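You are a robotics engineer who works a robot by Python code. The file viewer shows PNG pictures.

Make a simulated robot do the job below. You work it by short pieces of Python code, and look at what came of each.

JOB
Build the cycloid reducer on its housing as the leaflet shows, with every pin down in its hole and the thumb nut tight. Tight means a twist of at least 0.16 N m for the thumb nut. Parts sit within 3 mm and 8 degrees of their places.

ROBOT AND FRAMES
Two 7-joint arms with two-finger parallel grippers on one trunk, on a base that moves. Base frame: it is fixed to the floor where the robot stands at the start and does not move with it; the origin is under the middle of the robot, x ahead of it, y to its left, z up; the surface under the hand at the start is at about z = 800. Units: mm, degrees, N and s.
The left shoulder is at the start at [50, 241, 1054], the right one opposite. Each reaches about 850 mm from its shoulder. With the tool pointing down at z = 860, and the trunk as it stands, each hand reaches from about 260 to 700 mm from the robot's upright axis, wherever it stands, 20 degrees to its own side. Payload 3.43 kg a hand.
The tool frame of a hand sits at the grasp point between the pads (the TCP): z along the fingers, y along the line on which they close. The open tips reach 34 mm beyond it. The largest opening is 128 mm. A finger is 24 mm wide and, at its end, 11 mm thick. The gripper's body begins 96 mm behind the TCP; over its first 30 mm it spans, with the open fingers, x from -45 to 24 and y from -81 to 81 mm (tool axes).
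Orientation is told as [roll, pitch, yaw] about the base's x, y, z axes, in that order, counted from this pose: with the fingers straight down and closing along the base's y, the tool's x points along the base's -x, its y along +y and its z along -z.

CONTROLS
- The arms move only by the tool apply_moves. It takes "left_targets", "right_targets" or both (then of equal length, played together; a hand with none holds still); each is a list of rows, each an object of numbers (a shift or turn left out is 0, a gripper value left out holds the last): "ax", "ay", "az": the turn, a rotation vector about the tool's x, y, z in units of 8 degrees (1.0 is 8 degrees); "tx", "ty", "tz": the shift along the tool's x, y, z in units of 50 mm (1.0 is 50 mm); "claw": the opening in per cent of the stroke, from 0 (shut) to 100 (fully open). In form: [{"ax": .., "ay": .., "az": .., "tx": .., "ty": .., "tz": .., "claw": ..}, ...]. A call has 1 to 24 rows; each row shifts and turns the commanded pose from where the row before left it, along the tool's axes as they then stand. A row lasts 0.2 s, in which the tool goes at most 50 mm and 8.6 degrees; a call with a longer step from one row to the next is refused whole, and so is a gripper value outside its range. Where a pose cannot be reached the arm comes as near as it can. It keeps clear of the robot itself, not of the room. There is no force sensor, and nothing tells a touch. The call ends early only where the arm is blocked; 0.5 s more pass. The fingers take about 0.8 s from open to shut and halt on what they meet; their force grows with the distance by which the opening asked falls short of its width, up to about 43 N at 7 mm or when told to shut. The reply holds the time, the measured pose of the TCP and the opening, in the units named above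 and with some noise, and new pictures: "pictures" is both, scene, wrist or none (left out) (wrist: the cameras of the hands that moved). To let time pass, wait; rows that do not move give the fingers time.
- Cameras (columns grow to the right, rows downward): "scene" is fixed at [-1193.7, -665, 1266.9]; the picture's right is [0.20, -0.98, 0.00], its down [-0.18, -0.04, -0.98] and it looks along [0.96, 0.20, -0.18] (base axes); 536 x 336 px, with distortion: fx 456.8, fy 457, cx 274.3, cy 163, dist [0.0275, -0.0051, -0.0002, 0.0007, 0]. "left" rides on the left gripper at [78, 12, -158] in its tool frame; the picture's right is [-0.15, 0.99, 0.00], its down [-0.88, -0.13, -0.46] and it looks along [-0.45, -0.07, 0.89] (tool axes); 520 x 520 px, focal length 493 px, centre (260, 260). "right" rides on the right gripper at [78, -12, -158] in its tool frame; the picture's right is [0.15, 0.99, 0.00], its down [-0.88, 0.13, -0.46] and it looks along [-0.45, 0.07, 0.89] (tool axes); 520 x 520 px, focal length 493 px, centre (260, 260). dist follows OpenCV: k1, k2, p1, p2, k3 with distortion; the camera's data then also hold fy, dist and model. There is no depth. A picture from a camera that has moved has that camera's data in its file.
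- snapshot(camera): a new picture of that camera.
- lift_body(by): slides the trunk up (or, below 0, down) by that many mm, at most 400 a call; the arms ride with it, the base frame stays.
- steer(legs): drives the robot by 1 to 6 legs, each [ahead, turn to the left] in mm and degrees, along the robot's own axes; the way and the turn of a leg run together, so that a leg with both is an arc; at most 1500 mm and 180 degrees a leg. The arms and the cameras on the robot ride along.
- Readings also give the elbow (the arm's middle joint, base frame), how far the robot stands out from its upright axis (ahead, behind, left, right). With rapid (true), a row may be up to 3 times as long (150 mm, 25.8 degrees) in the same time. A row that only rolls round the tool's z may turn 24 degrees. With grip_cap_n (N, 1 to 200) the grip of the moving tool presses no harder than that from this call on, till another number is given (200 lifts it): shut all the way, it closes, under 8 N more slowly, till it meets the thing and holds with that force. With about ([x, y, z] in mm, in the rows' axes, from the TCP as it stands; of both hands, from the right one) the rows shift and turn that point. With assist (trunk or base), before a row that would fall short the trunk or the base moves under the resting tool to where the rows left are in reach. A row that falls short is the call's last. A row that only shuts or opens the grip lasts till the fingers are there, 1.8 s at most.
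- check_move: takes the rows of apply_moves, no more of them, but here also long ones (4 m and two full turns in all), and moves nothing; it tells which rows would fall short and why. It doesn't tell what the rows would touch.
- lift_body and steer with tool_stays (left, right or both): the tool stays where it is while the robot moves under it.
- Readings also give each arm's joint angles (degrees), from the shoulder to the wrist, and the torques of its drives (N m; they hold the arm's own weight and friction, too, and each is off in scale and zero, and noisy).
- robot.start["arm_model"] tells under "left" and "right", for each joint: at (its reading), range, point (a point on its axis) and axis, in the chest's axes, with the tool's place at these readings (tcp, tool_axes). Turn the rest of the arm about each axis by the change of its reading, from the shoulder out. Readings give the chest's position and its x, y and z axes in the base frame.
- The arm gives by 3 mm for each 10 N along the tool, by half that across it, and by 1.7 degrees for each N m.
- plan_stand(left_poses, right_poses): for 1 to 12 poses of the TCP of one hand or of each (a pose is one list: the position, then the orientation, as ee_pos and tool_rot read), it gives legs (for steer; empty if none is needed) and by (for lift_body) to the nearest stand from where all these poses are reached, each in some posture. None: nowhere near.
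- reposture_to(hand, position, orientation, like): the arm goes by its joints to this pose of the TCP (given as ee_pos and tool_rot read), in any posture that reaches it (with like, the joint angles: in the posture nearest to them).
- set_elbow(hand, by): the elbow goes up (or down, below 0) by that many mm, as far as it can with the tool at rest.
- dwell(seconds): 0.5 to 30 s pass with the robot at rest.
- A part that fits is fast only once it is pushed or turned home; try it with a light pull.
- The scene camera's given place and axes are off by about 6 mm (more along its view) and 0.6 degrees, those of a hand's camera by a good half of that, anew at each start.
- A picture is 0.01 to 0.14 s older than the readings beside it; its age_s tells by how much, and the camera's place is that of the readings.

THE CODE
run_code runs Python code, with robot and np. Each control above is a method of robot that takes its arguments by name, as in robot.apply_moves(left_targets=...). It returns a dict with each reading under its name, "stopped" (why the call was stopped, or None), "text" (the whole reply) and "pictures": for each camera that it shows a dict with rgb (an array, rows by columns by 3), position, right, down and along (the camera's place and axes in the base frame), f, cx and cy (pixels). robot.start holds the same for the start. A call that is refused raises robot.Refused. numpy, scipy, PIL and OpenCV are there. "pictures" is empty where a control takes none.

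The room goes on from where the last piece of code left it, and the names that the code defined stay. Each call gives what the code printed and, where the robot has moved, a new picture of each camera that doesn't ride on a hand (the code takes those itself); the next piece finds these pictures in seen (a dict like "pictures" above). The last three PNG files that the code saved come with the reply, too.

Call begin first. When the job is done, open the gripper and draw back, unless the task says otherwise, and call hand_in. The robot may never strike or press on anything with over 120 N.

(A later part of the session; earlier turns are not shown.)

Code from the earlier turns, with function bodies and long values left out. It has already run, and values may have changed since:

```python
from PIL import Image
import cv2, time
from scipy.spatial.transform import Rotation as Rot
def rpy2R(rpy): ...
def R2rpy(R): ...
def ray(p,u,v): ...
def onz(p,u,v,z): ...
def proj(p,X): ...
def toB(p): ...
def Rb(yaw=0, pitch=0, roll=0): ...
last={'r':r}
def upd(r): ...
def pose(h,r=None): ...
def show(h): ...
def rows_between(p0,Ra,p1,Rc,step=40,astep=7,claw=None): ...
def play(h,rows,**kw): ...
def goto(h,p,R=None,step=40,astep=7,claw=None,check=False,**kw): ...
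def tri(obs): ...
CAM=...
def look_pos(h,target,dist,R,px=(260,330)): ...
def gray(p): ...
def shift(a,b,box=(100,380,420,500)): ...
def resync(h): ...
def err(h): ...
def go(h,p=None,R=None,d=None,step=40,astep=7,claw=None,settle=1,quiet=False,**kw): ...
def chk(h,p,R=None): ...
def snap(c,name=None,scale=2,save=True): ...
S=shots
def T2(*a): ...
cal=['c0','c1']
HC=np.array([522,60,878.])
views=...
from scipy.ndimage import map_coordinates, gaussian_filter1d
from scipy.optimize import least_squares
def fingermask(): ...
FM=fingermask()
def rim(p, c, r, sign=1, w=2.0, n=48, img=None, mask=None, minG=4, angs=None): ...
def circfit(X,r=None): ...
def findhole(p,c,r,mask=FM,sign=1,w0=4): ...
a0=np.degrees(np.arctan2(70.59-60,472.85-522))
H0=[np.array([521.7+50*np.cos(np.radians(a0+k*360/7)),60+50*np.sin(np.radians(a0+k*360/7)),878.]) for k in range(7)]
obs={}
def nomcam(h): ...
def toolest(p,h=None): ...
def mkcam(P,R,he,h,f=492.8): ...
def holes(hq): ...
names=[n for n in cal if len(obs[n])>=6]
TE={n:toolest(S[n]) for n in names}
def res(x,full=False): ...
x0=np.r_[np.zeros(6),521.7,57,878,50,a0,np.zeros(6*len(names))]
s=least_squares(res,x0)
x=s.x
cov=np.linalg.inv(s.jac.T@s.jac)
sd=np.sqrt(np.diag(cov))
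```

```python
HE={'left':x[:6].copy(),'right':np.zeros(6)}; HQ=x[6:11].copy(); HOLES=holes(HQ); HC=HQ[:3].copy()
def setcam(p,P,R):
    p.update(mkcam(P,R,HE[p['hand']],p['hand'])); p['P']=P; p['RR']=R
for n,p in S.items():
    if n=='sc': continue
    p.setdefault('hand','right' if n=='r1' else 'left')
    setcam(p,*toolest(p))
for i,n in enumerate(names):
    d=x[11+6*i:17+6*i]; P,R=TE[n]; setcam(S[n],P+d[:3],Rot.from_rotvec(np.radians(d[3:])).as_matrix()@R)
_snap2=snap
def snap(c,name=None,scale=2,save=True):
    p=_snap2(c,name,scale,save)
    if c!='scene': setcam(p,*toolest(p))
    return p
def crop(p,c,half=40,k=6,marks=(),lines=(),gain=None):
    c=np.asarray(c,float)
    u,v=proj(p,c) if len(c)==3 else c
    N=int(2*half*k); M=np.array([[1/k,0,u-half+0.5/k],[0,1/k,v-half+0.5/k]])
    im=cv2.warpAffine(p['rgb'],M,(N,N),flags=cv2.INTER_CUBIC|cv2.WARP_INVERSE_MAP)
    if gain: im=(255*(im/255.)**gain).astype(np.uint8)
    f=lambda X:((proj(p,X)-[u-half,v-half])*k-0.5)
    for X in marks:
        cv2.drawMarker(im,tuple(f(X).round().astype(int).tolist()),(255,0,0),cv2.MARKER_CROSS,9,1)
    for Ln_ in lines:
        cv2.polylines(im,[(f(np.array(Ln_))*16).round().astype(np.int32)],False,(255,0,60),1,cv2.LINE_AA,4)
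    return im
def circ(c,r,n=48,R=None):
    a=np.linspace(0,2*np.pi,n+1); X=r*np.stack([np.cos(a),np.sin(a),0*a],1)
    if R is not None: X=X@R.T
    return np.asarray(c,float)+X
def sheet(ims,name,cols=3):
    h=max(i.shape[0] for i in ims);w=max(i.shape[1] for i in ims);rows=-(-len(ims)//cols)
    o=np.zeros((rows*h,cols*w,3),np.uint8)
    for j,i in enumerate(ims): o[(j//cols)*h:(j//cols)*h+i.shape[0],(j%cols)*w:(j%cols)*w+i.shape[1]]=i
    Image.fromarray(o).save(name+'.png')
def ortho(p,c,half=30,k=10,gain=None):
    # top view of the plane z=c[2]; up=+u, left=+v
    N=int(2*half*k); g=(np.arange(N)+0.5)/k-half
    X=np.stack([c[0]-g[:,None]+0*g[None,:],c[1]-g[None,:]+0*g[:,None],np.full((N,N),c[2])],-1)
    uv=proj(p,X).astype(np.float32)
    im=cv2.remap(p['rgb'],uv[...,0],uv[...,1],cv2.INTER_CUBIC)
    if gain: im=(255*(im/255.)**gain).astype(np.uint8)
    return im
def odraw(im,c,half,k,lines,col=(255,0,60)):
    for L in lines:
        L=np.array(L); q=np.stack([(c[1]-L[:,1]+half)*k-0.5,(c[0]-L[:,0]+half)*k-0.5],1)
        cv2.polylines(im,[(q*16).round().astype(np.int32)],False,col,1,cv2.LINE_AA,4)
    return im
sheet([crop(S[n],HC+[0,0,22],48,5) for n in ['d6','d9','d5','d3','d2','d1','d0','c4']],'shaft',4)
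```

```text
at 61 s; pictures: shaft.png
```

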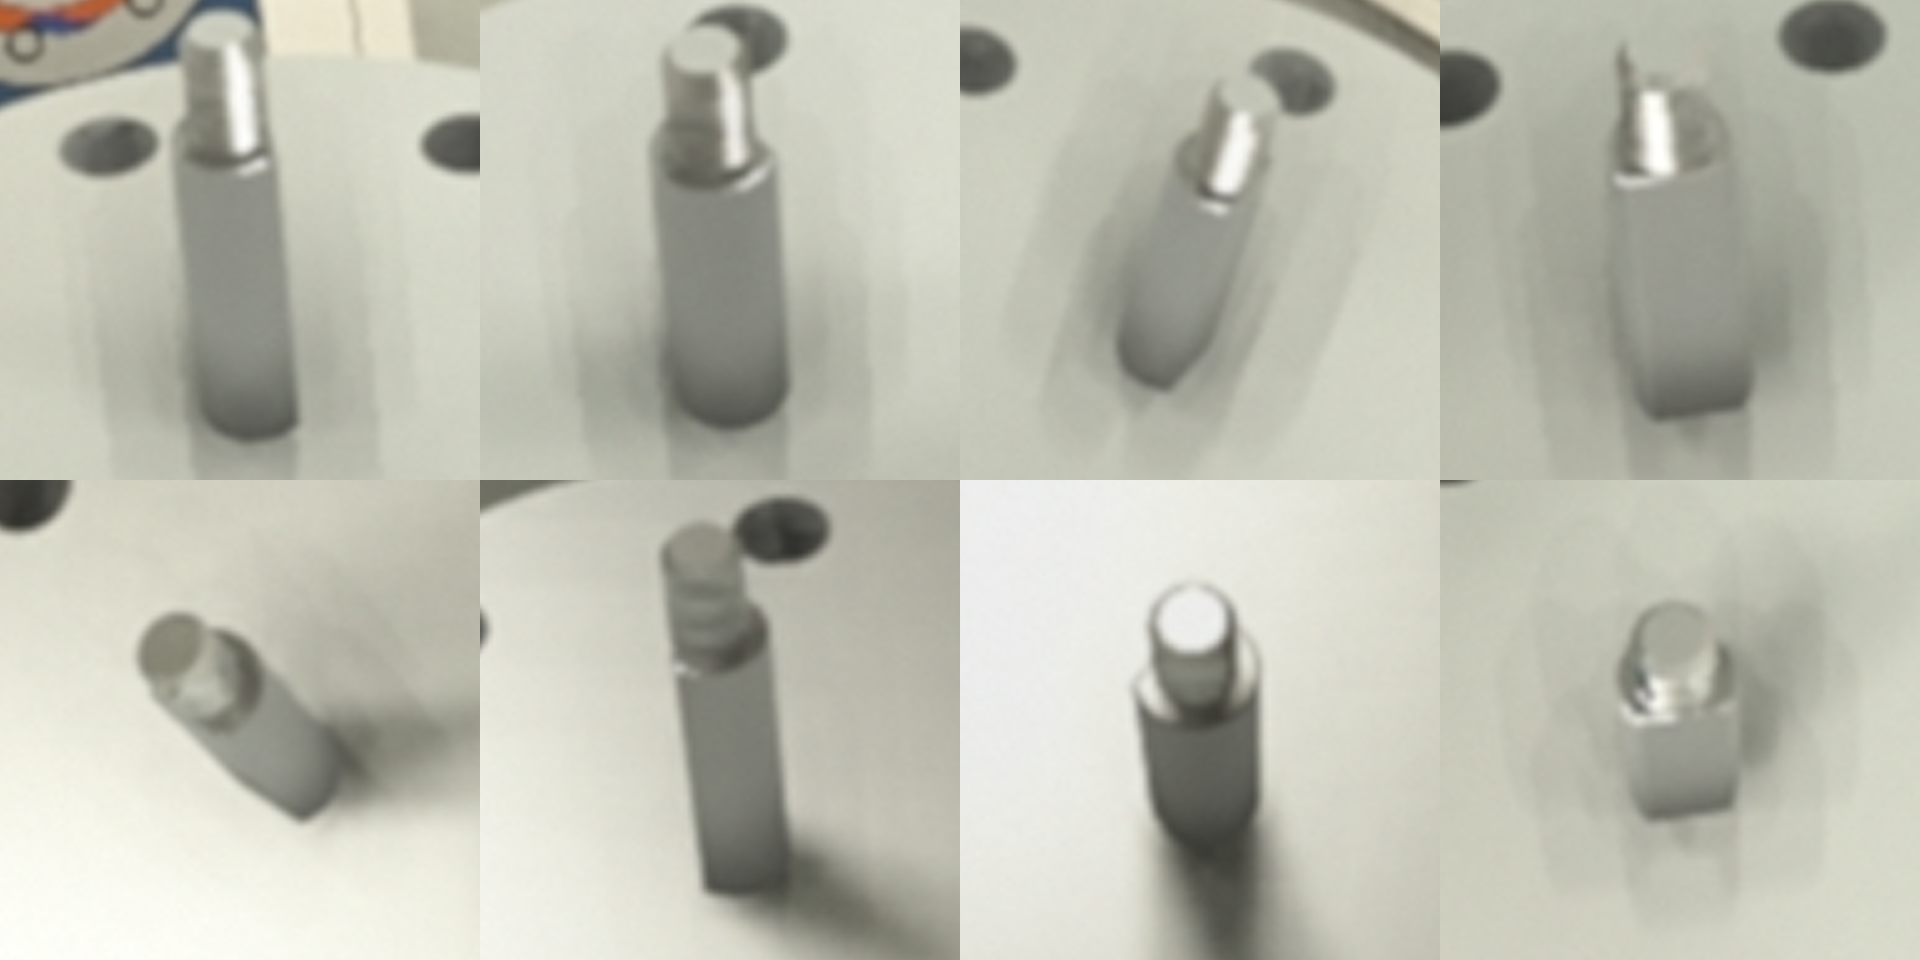

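```python
def Dshape(c,r,fl,ang,R=None):
    a=np.arccos(fl/r); t=np.linspace(a,2*np.pi-a,40)+np.radians(ang); t=np.r_[t,t[0]]
    X=r*np.stack([np.cos(t),np.sin(t),0*t],1)
    if R is not None: X=X@R.T
    return np.asarray(c,float)+X
L=[Dshape(HC,6,4,-90),Dshape(HC+[0,0,34],6,4,-90),circ(HC+[0,0,47],4)]
ims=[crop(S[n],HC+[0,0,22],48,5,lines=L) for n in ['d6','d9','d3','d1']]
ims+=[odraw(ortho(S[n],HC,12,20),HC,12,20,L[:1]) for n in ['c3','c4','d3','d2']]
sheet(ims,'shaft',4)
```

```text
at 61 s; pictures: shaft.png
```

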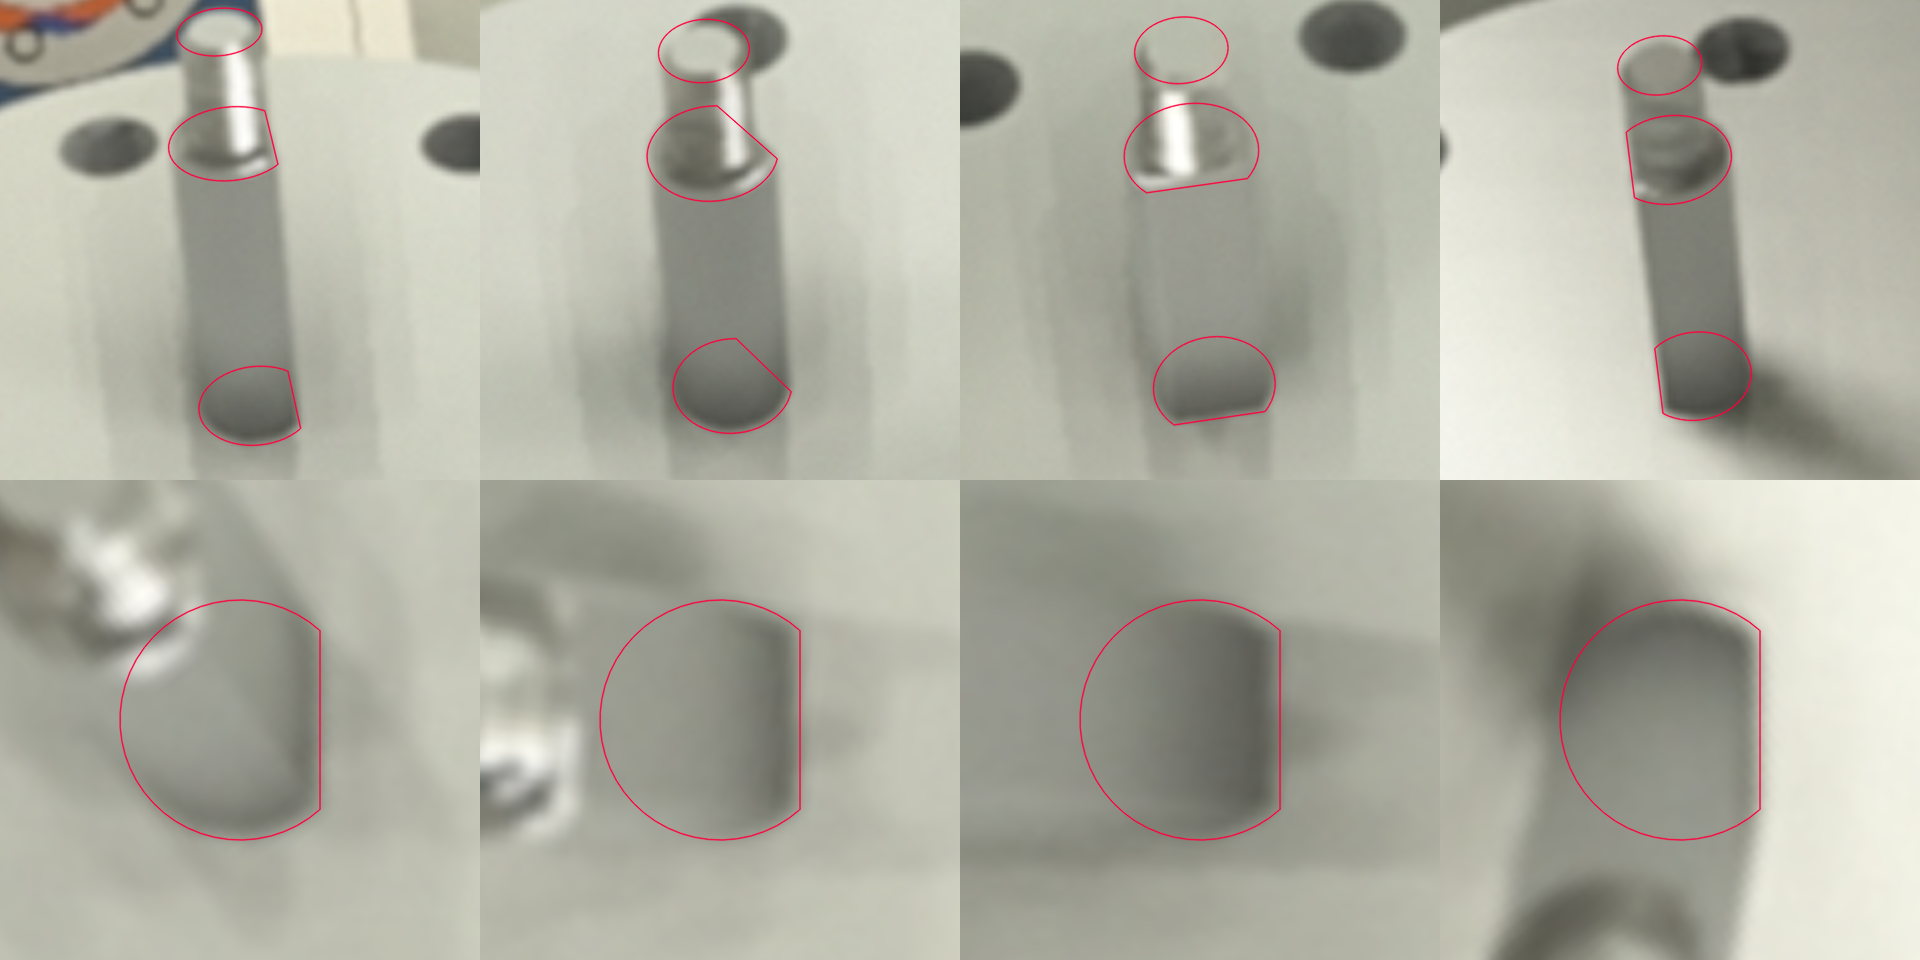

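```python
go('left',d=[0,0,40]); go('left',[505,230,985],Rb(0)); snap('left','k0',save=False)
go('left',[505,280,930],Rb(0)); snap('left','k1')
go('left',[500,380,950],Rb(20)); snap('left','k2')
show('left')
p=S['k1']; ct=mkcam(np.zeros(3),np.eye(3),HE['left'],'left'); ct['rgb']=p['rgb']
def fbox(o,z0=0):
    L=[]
    for sy in(-1,1):
        y=sy*o/2; L.append([[12,y,z0],[12,y,34],[-12,y,34],[-12,y,z0]]); L.append([[12,y,34],[12,y+sy*11,34],[12,y+sy*11,z0]])
    return L
sheet([crop(ct,[0,64,30],60,6,lines=fbox(128)),crop(ct,[0,-64,30],60,6,lines=fbox(128))],'fing',2)
```

```text
left [521.13  59.82 991.66] err [ 1.8  -0.75 -0.46  0.    0.3  -0.1 ] open 128.1 q6,7 [89.6, -113.0] elb [ 388.  329. 1228.]
  large err left [ 2.64 -1.98  0.6   0.1   0.3   0.2 ]
   left [505. 280. 930.] err [ 2.08 -1.44 -0.3   0.1   0.4   0.2 ] open 128.1 q6,7 [85.9, -143.1] elb [ 258.  440. 1190.]
   left [500. 380. 950.] err [-0.72 -1.31  1.2   0.13 -0.06  0.3 ] open 128.1 q6,7 [89.8, -141.0] elb [ 208.  456. 1186.]
left pos [499.3 378.7 951.2] rpy [ 0.1 -0.1 20.3] open 128.1 q [94.6, 80.9, -94.7, 98.9, -89.4, 89.8, -141.0] elb [ 208.  456. 1186.] chestz 1184.6 t 65.6
at 66 s; pictures: scene, k1.png, k2.png, fing.png
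```

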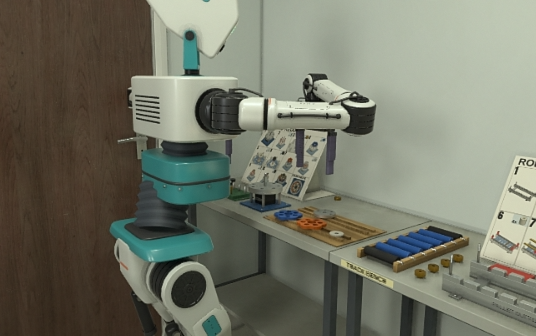

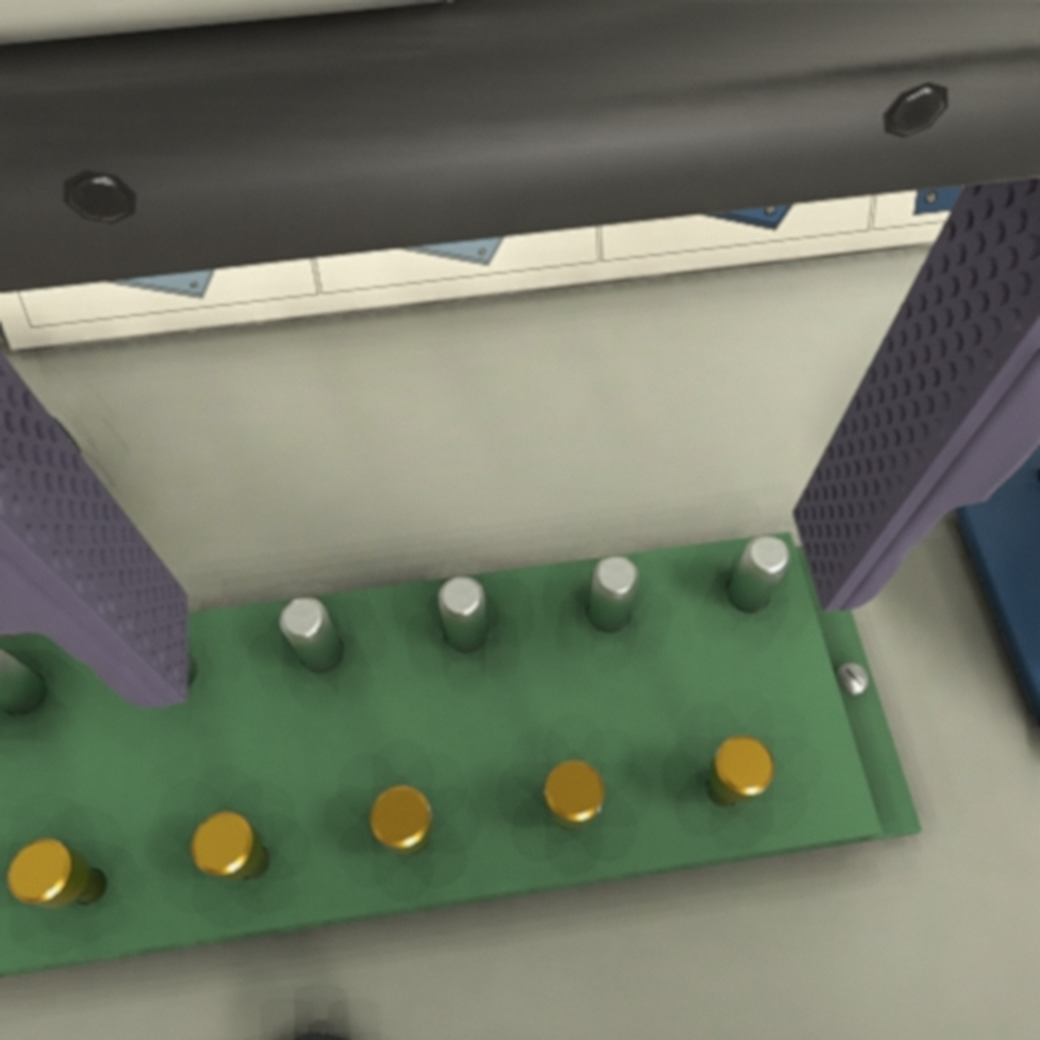

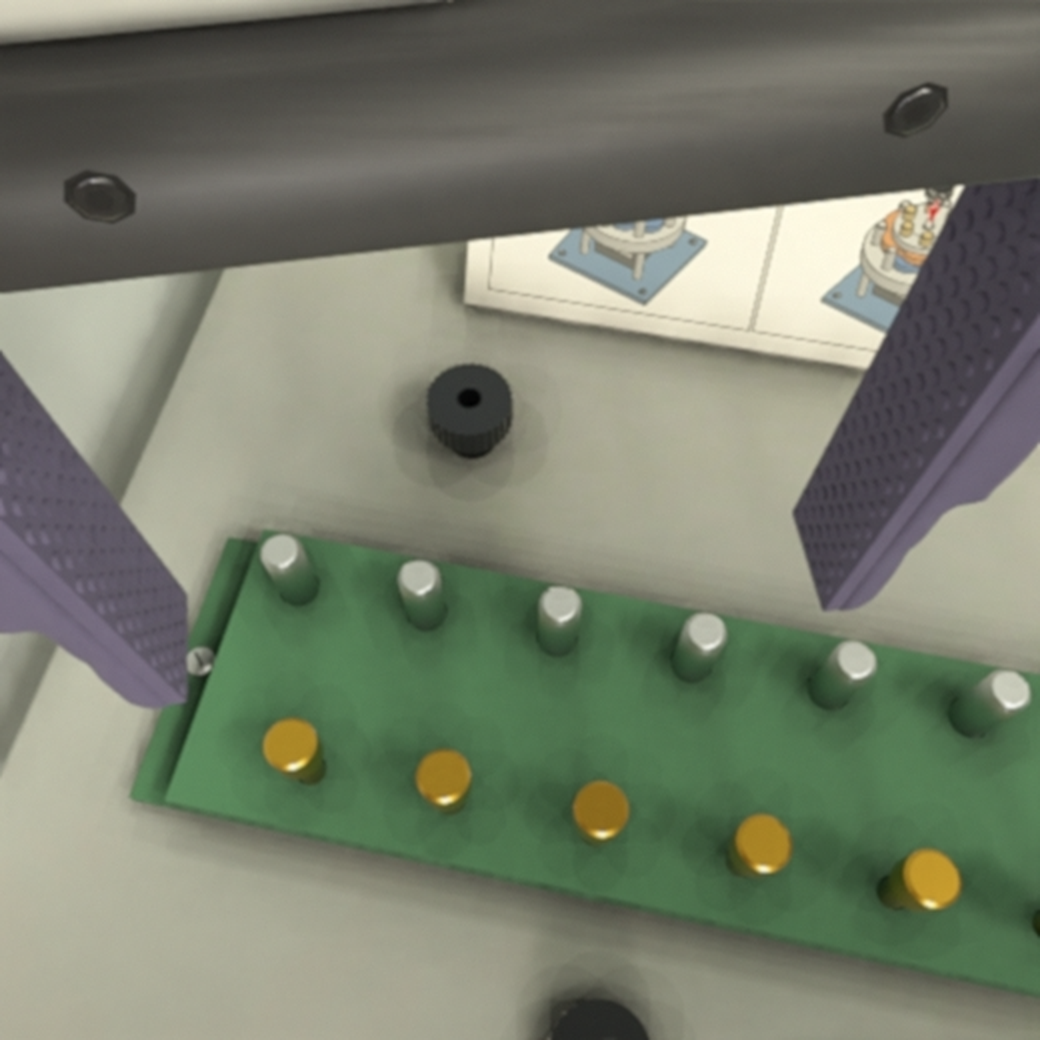

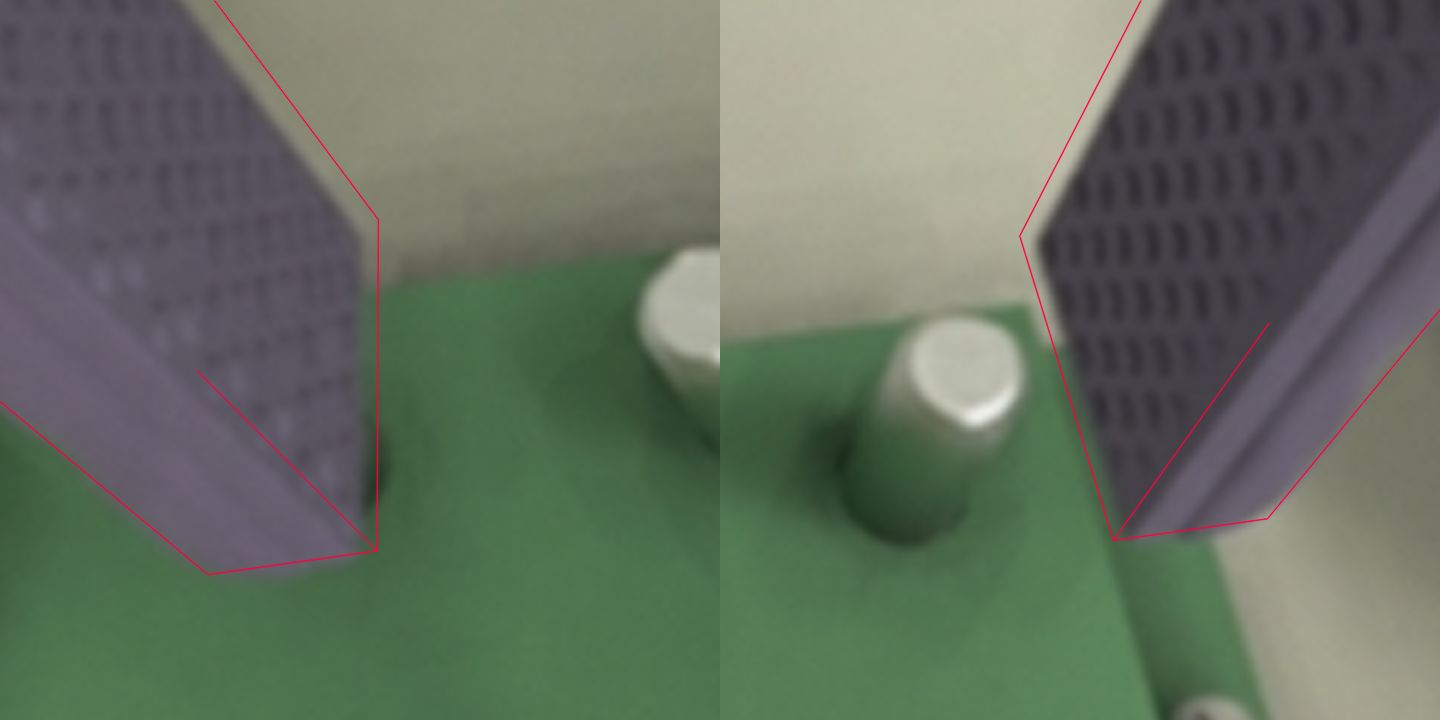

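```python
for nm,o in dict(
 st0=[('k1',768,554),('c0',494,657),('s2',819,742)],
 st1=[('k1',616,575),('c0',370,673),('s2',688,761),('k2',1009,691)],
 st2=[('k1',461,594),('c0',242,692),('s2',554,780),('k2',856,661)],
 st3=[('k1',304,616),('c0',113,711),('s2',418,801),('k2',707,631)],
 st4=[('s2',280,821),('k2',561,603)], st5=[('s2',138,843),('k2',419,577)],
 br0=[('k1',744,765),('c0',449,829),('s2',813,933)],
 br1=[('k1',574,788),('c0',312,851),('s2',665,956),('k2',931,877)],
 br2=[('k1',401,814),('c0',171,873),('s2',512,981),('k2',763,841)],
 br3=[('k1',222,841),('c0',27,894),('s2',356,1005),('k2',601,808)],
 br4=[('k1',39,869),('k2',443,775)],
 screw=[('k1',852,678),('c0',583,757),('s2',902,853)],
 corner=[('k1',877,836),('c0',581,888),('s2',938,1001)],
 corner2=[('k1',920,830),('c0',625,885),('s2',975,997)],
).items(): print(nm,T2(*o))
print('nut',onz(S['k2'],469/2,397/2,825),'black cam',onz(S['k2'],598/2,1040/2,812))
print('st6',onz(S['k2'],280/2,552/2,841),'br5',onz(S['k2'],290/2,742/2,843))
```

```text
st0 [531.14 202.95 842.22]
st1 [531.5  244.76 841.85]
st2 [531.18 286.92 843.07]
st3 [531.06 328.73 843.18]
st4 [533.09 371.02 839.53]
st5 [532.96 413.78 839.19]
br0 [476.17 223.95 844.64]
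br1 [476.6  265.69 844.01]
br2 [476.61 307.88 843.81]
br3 [476.5  349.98 844.59]
br4 [475.97 391.98 846.26]
screw [504.07 175.83 805.01]
corner [458.96 184.88 812.44]
corner2 [459.67 169.3  802.5 ]
nut [607.45 416.49 825.  ] black cam [424.05 339.41 812.  ]
st6 [531.44 455.83 841.  ] br5 [477.01 434.73 843.  ]
at 66 s; pictures: none, as the robot has not moved
```

```python
ST=[np.array([531.2,203+42*k,842.]) for k in range(7)]
BR=[np.array([476.4,224+42*k,844.3]) for k in range(6)]
def mm(o): return o/128*100
def intool(p,X): return p['RR'].T@(np.asarray(X,float)-p['P'])
def fromtool(p,X): return p['P']+np.asarray(X,float)@p['RR'].T
go('left',[531.2,203,930],Rb(0),claw=mm(30))
go('left',[531.2,203,882],settle=2); p=snap('left','a')
sheet([crop(p,ST[0],45,8,lines=[circ(ST[0],4.5),circ(ST[0]-[0,0,28],5.5)]+[fromtool(p,L) for L in fbox(p['open'])])],'z',1)
print(p['P'],intool(p,ST[0]))
```

```text
left [531.2 203.  930. ] err [ 0.22 -2.67  0.4   0.1   0.3   0.2 ] open 30.1 q6,7 [84.9, -132.3] elb [ 316.  408. 1194.]
   left [531.2 203.  882. ] err [ 1.35 -0.92 -0.9   0.1   0.3   0.2 ] open 30.1 q6,7 [80.0, -132.5] elb [ 322.  407. 1173.]
[532.54 201.84 880.64] [ 1.13  1.09 38.65]
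at 68 s; pictures: scene, a.png, z.png
```

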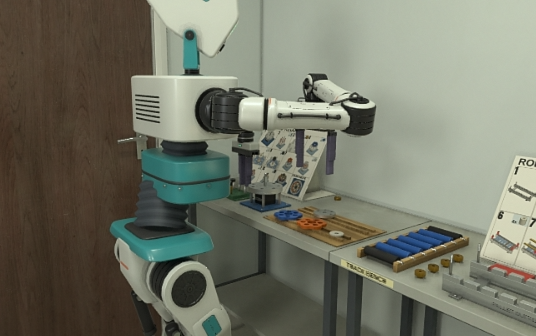

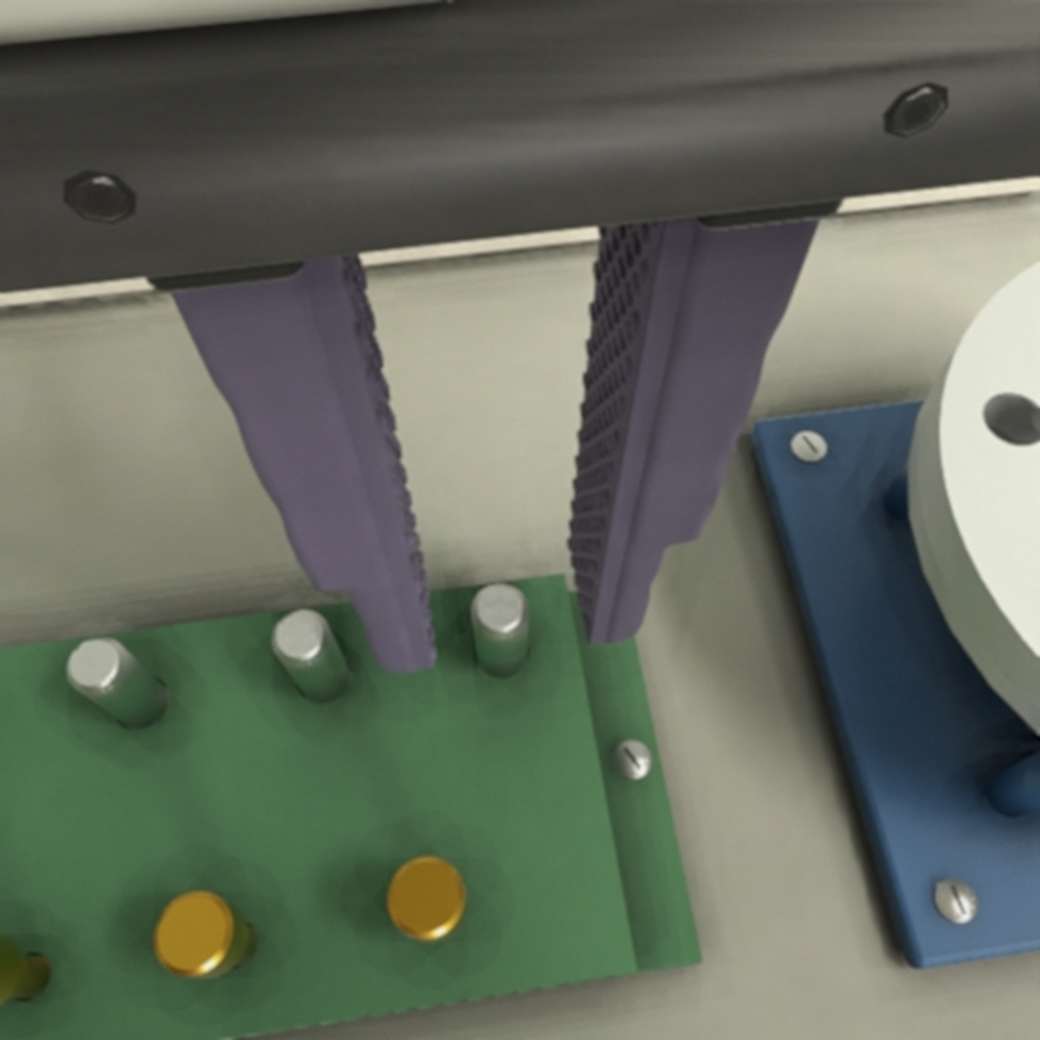

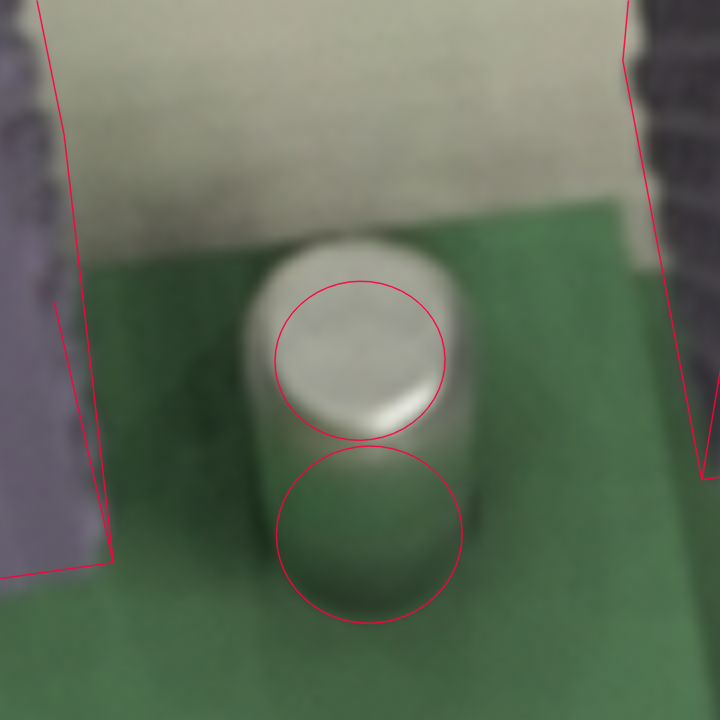

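```python
def grip(h,o,n=2,**kw):
    r=upd(robot.apply_moves(**{h+'_targets':[dict(claw=float(mm(o)))]+[{}]*n},**kw)); return r[h+'_opening']
def toolcam(p):
    c=mkcam(np.zeros(3),np.eye(3),HE[p['hand']],p['hand']); c['rgb']=p['rgb']; return c
go('left',d=[-0.5,1.0,0]); go('left',d=[0,0,-20],step=10,settle=2); p1=snap('left','g1',save=False)
print(grip('left',0,grip_cap_n=25)); p2=snap('left','g2',save=False); print(err('left'))
L=[circ([0,0,19],4.5),circ([0,0,47],6)]
sheet([crop(toolcam(p),[0,0,30],45,8,lines=L+fbox(p['open'])) for p in(p1,p2)],'z',2)
print(intool(p1,ST[0]),intool(p2,ST[0]))
```

```text
left [530.7 204.  882. ] err [ 0.91 -0.35  1.3   0.1   0.2   0.2 ] open 30.1 q6,7 [80.1, -132.5] elb [ 319.  404. 1171.]
   left [530.7 204.  862. ] err [ 0.26 -0.51 -0.1   0.1   0.3   0.2 ] open 30.1 q6,7 [77.7, -132.5] elb [ 318.  406. 1167.]
10.7
[ 0.47 -0.6   0.    0.3  -0.1   0.2 ]
[-0.7  -0.74 19.88] [ 0.39 -0.29 19.39]
at 71 s; pictures: scene, z.png
```

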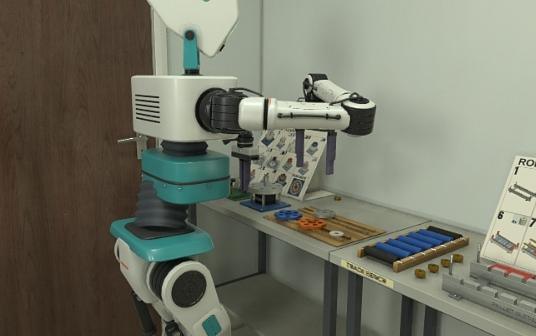

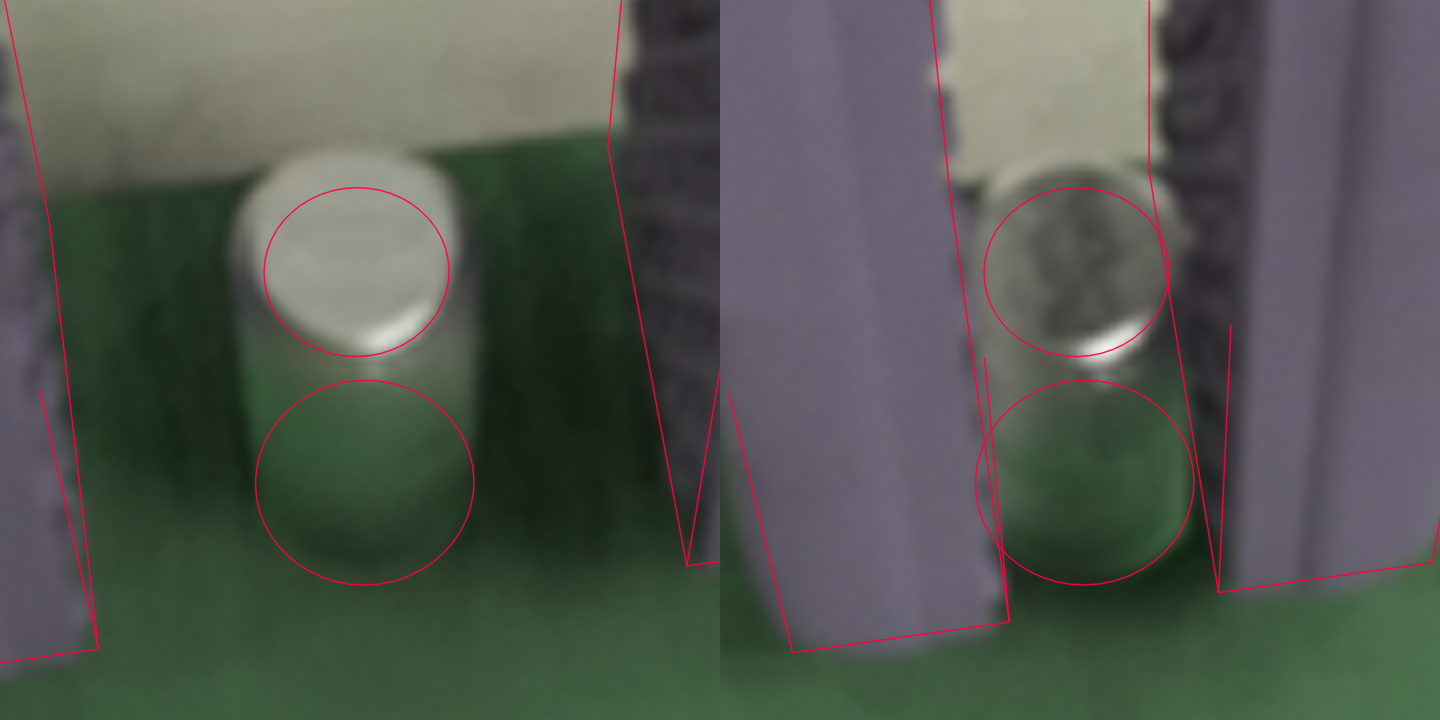

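```python
go('left',d=[0,0,25],step=8); p3=snap('left','g3',save=False)
go('left',[531,230,975]); p4=snap('left','g4',save=False)
sheet([crop(toolcam(p),[0,0,35],45,8,lines=[circ([0,0,19.5],4.5),circ([0,0,58],6)]) for p in(p3,p4)],'z',2)
print(last['r']['left_opening'])
for P,R in [([480,-20,1000],Rb(30,-10)),([490,40,990],Rb(0,-10)),([500,20,985],Rb(60,-15)),([520,0,975],Rb(90,-20)),([500,-40,915],Rb(60,-60))]: print(chk('right',P,R))
```

```text
left [530.7 204.  887. ] err [ 1.01 -1.85 -0.9   0.3  -0.1   0.2 ] open 10.7 q6,7 [80.8, -132.1] elb [ 315.  405. 1174.]
  large err left [ 0.6  -3.09  0.9   0.3  -0.1   0.2 ]
10.7
every row is in reach
every row is in reach
every row is in reach
right hand would fall short: row 6, 7 (row 6: joint 7 at its end (1 is at the shoulder); short by 12.0 mm and 5.0 degrees; another posture of the arm reaches the last pose; with assist the robot looks for a place from which the rows are in reach)
every row is in reach
at 74 s; pictures: scene, z.png
```

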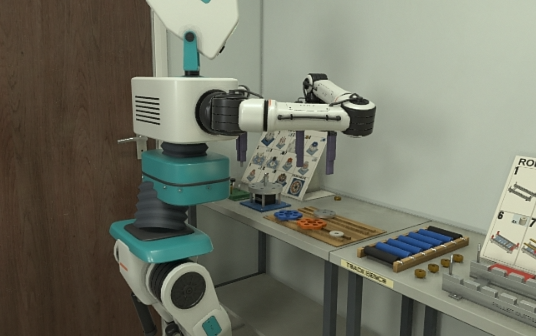

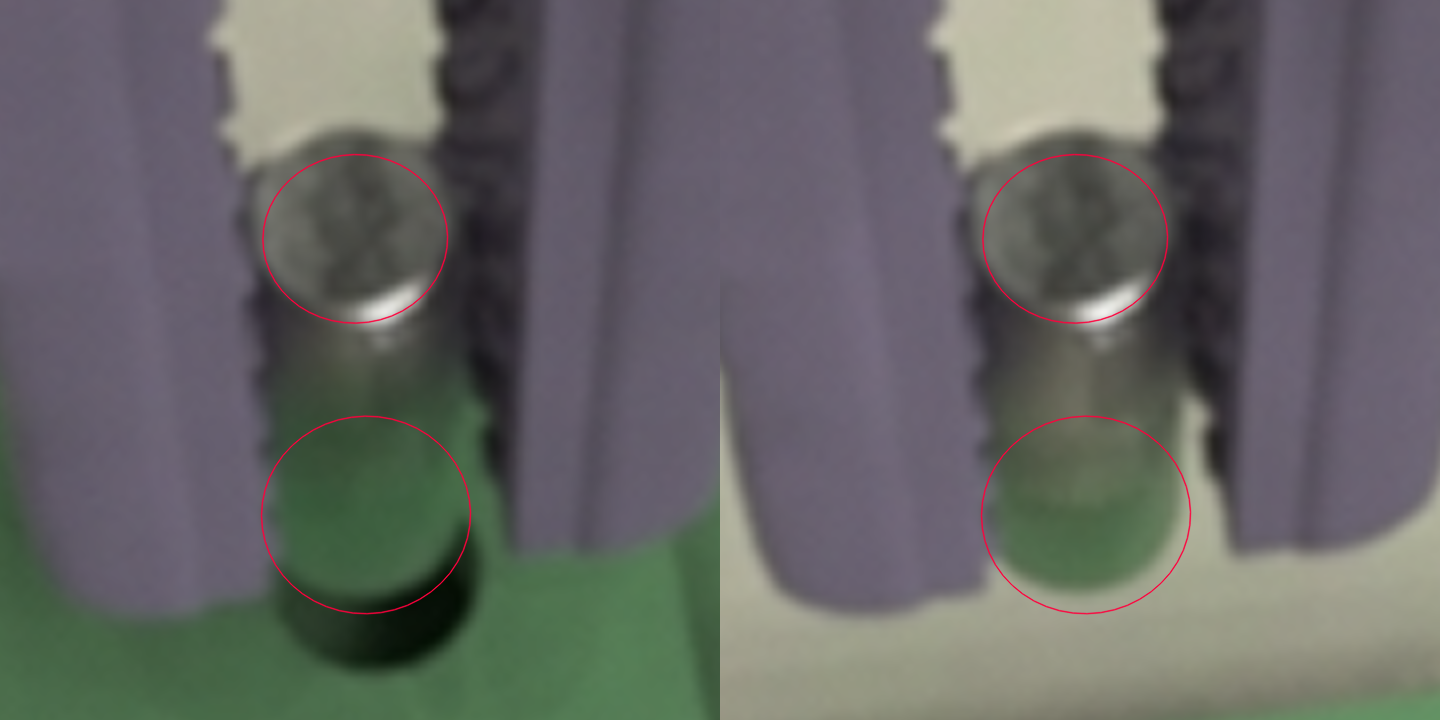

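```python
go('left',[520,330,975]); resync('right')
cal_r=[]
views=[(0,0,0,300,(230,330)),(0,-25,0,260,(260,340)),(-40,-10,10,280,(260,330)),(-80,-5,15,290,(260,330)),(-40,-25,20,260,(260,340)),(30,-10,10,280,(280,340)),(55,-15,0,260,(260,340)),(55,-35,0,260,(260,330)),(45,-45,0,280,(260,330)),(20,-30,15,330,(260,300))]
for i,(yaw,pit,rol,d,px) in enumerate(views):
    R=Rb(yaw,pit,rol); P=look_pos('right',HC,d,R,px)
    tipz=min((P+R@np.array([sx*12,sy*75,34]))[2] for sx in(-1,1) for sy in(-1,1))
    if tipz<930: P[2]+=930-tipz
    t=chk('right',P,R)
    print(i,P,round(tipz),t[:150])
    if 'every row' not in t: continue
    go('right',P,R,astep=8); n='e%d'%i; snap('right',n,save=i in(1,8)); cal_r.append(n)
```

```text
left [520. 330. 975.] err [ 0.04  0.53 -0.1   0.2   0.    0.2 ] open 10.7 q6,7 [93.3, -153.1] elb [ 245.  449. 1194.]
0 [ 506.59   35.34 1000.12] 966 every row is in reach
   right [ 506.59   35.34 1000.12] err [-0.6   1.37  0.58  0.   -0.1   0.1 ] open 128.2 q6,7 [97.6, -100.9] elb [ 428. -252. 1197.]
1 [483.8   55.73 965.89] 920 every row is in reach
   right [483.8   55.73 965.89] err [-1.28 -0.01  0.11 -0.09  0.1  -0.04] open 128.2 q6,7 [91.0, -77.1] elb [ 426. -241. 1204.]
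2 [486.77  59.59 977.88] 928 every row is in reach
   right [486.77  59.59 977.88] err [ 0.67  0.08  2.02  0.19  0.23 -0.  ] open 128.2 q6,7 [93.6, -48.2] elb [ 429. -244. 1186.]
3 [487.14  74.34 985.07] 932 right hand would fall short: row 3 (row 3: the arm would meet the robot's body; short by 1.0 mm and 3.0 degrees; no clear posture reaches the last pos
4 [475.26  55.55 987.28] 894 every row is in reach
   right [475.26  55.55 987.28] err [-0.47  0.28 -0.88  0.14 -0.12  0.08] open 128.2 q6,7 [95.5, -36.6] elb [ 424. -236. 1208.]
5 [502.87  34.43 980.35] 932 every row is in reach
   right [502.87  34.43 980.35] err [-0.6  -0.9   0.35  0.22  0.01  0.33] open 128.2 q6,7 [80.1, -126.4] elb [ 441. -319. 1188.]
6 [508.1   35.73 965.95] 925 every row is in reach
   right [508.1   35.73 965.95] err [-0.26 -0.73 -1.15 -0.27 -0.04  0.05] open 128.2 q6,7 [78.2, -146.6] elb [ 443. -314. 1192.]
7 [490.87   9.89 964.73] 909 every row is in reach
   right [490.87   9.89 964.73] err [-0.46  0.1  -0.23  0.05  0.07  0.06] open 128.2 q6,7 [63.8, -131.8] elb [ 429. -401. 1163.]
8 [463.65  -5.11 962.53] 909 every row is in reach
  large err right [-2.83 -0.45  0.37  0.15  0.15 -0.09]
9 [433.46 -23.96 981.25] 922 every row is in reach
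   right [433.46 -23.96 981.25] err [-1.09 -0.64 -0.75 -0.21 -0.18 -0.05] open 128.2 q6,7 [81.6, -94.1] elb [ 428. -408. 1142.]
at 89 s; pictures: scene, e1.png, e8.png
```

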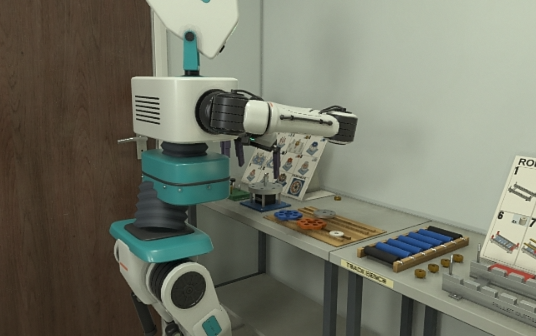

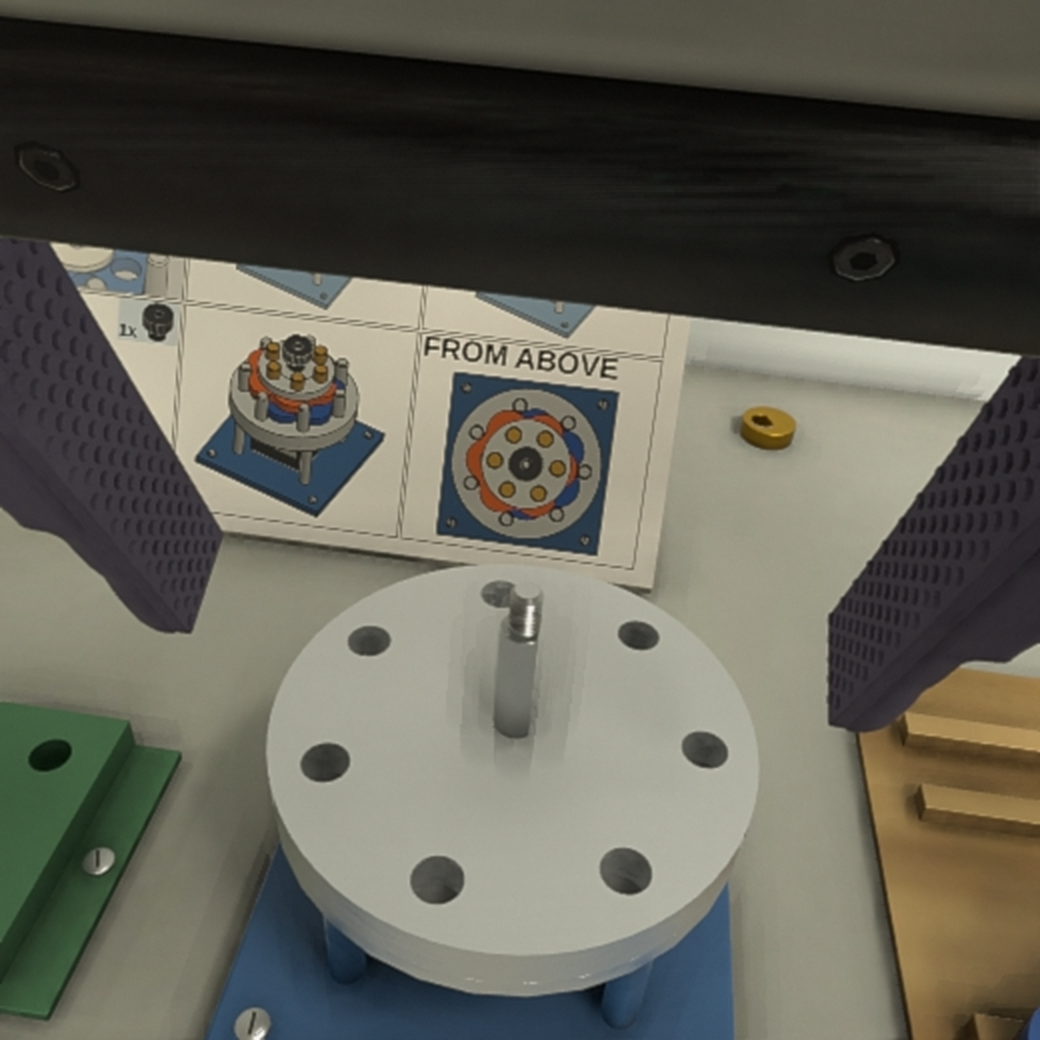

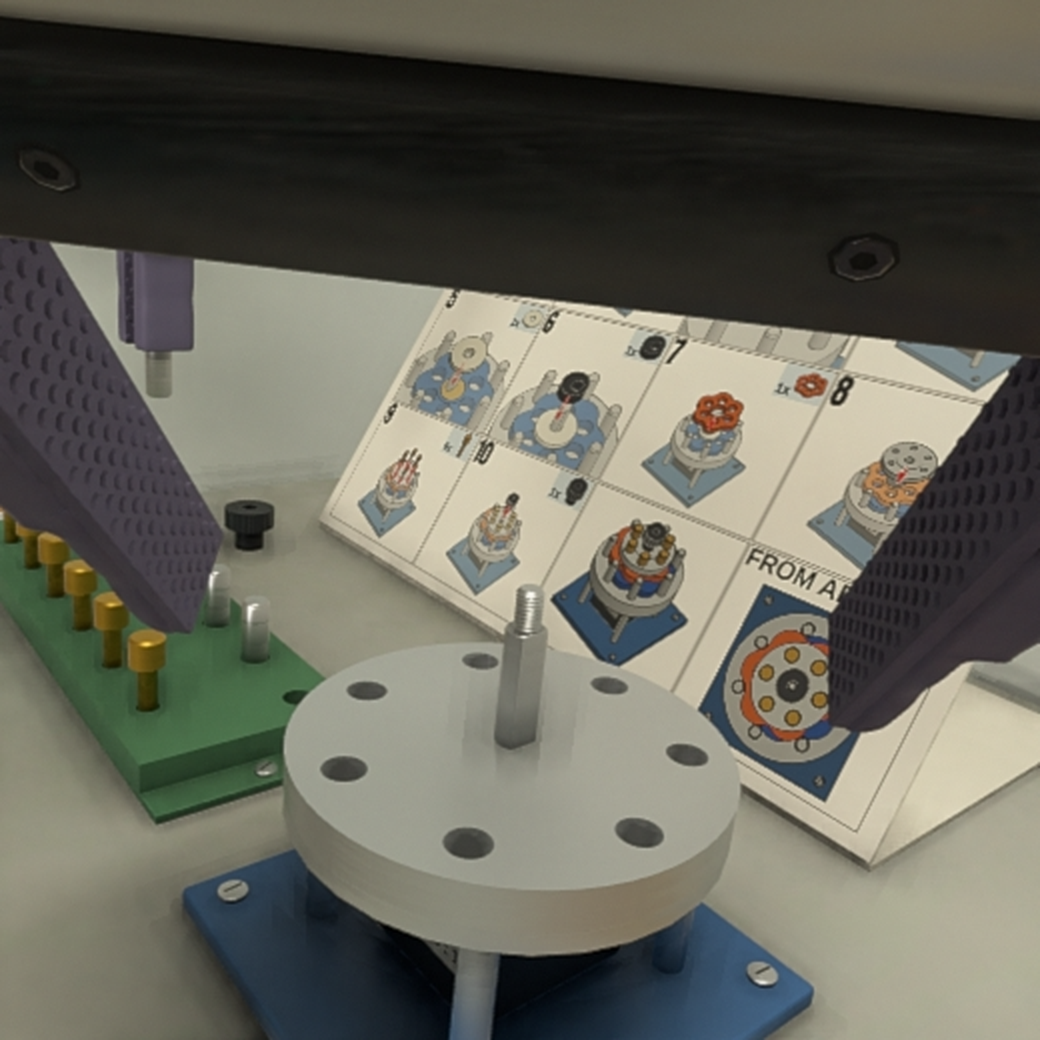

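```python
def fmask(p,held=None,grow=3):
    c=toolcam(p); m=np.zeros((520,520),np.uint8); o=p['open']
    def hull(X):
        uv=proj(c,np.array(X,float)); cv2.fillConvexPoly(m,cv2.convexHull(uv.round().astype(np.int32)),1)
    for sy in(-1,1):
        hull([[x_,sy*(o/2+t),z_] for x_ in(-12.5,12.5) for t in(0,11) for z_ in(34.5,0)])
        hull([[x_,sy*(o/2+t),z_] for x_ in(-12.5,12.5) for t,z_ in((0,8),(15,8),(0,-96),(24,-96))])
    cv2.fillPoly(m,[np.array([(0,0),(520,0),(520,95),(0,152)] if p['hand']=='left' else [(0,0),(520,0),(520,185),(0,122)],np.int32)],1)
    for X in (held or []): hull(X)
    return cv2.dilate(m,np.ones((2*grow+1,2*grow+1),np.uint8))
for n in cal_r:
    p=S[n]; o={}; rr=[]; M=fmask(p)
    g=cv2.GaussianBlur(gray(p),(0,0),3); best=None
    for dx in np.arange(-9,9.1,1):
        for dy in np.arange(-9,9.1,1):
            uv=proj(p,HOLES+[dx,dy,0]).round().astype(int)
            s_=g[uv[:,1],uv[:,0]].mean()
            if best is None or s_<best[0]: best=(s_,dx,dy)
    for k in range(7):
        f=findhole(p,HOLES[k]+[best[1],best[2],0],6.0,mask=M,w0=3)
        if f and f[2]<0.12: o[k]=proj(p,f[0]); rr.append(f[1])
    obs[n]=o; print(n,best[1:],len(o),np.round(rr,2))
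names=[n for n in cal+cal_r if len(obs[n])>=5]
TE={n:toolest(S[n]) for n in names}
def res(x,full=False):
    hq=x[12:17];Hh=holes(hq);out=[];px=[]
    for i,n in enumerate(names):
        h=S[n]['hand']; he=x[:6] if h=='left' else x[6:12]
        d=x[17+6*i:23+6*i];P,R=TE[n]
        c=mkcam(P+d[:3],Rot.from_rotvec(np.radians(d[3:])).as_matrix()@R,he,h)
        ks=list(obs[n]); e=(proj(c,Hh[ks])-np.array([obs[n][k] for k in ks])).ravel(); px.append(e)
        out+=[e/0.08,d[:3]/0.45,d[3:]/0.07]
    out+=[x[:3]/4,x[3:6]/0.4,x[6:9]/4,x[9:12]/0.4]
    if full: return np.concatenate(px)
    return np.concatenate(out)
x0=np.r_[HE['left'],np.zeros(6),HQ,np.zeros(6*len(names))]
s=least_squares(res,x0); x=s.x
sd=np.sqrt(np.diag(np.linalg.inv(s.jac.T@s.jac)))
print('heL',x[:6],sd[:6]);print('heR',x[6:12],sd[6:12]);print('housing',x[12:17],sd[12:17]);print('px rms',res(x,True).std())
for i,n in enumerate(names):
    if n[0]=='e': print(n,x[17+6*i:23+6*i])
```

```text
e0 (np.float64(-5.0), np.float64(-1.0)) 7 [6.12 6.12 6.1  6.05 6.07 6.08 6.1 ]
e1 (np.float64(-7.0), np.float64(-1.0)) 7 [6.04 6.03 5.98 5.94 5.94 5.98 6.  ]
e2 (np.float64(-5.0), np.float64(3.0)) 7 [6.1  6.08 6.03 6.01 6.02 6.06 6.08]
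e4 (np.float64(-4.0), np.float64(3.0)) 7 [6.04 6.02 5.96 5.92 5.95 5.99 6.02]
e5 (np.float64(-7.0), np.float64(-4.0)) 7 [6.1  6.11 6.1  6.06 6.03 6.05 6.06]
e6 (np.float64(-5.0), np.float64(-5.0)) 7 [6.08 6.1  6.1  6.07 6.04 6.05 6.06]
e7 (np.float64(-4.0), np.float64(-6.0)) 6 [5.99 6.03 6.02 5.96 5.94 5.95]
e8 (np.float64(-6.0), np.float64(-5.0)) 7 [5.95 5.96 5.97 5.9  5.85 5.87 5.86]
e9 (np.float64(-6.0), np.float64(-2.0)) 7 [5.94 5.99 5.99 5.91 5.88 5.89 5.91]
heL [ 0.64 -3.79  1.35 -0.02 -0.1   0.09] [0.36 0.23 1.02 0.03 0.03 0.08]
heR [-3.7  -1.25  0.8  -0.11 -0.24 -0.11] [0.4  0.32 1.06 0.04 0.03 0.07]
housing [522.5   55.04 875.57  50.23 167.21] [0.11 0.11 0.4  0.19 0.07]
px rms 0.026341322020605934
e0 [-0.39 -0.05 -0.78  0.    0.04  0.01]
e1 [ 0.2   0.24  0.35  0.02 -0.03 -0.02]
e2 [ 0.04 -0.27 -0.1   0.01  0.    0.02]
e4 [-0.79  0.    0.34 -0.01  0.02 -0.03]
e5 [ 0.95  0.54  0.26  0.   -0.03  0.03]
e6 [-0.16  0.22 -0.02 -0.01  0.03  0.04]
e7 [-0.31 -0.31  0.13 -0.02  0.01 -0.  ]
e8 [ 0.13  0.34 -0.54  0.06 -0.03 -0.04]
e9 [-0.34 -0.39 -0.12  0.02  0.02  0.01]
at 89 s; pictures: none, as the robot has not moved
```

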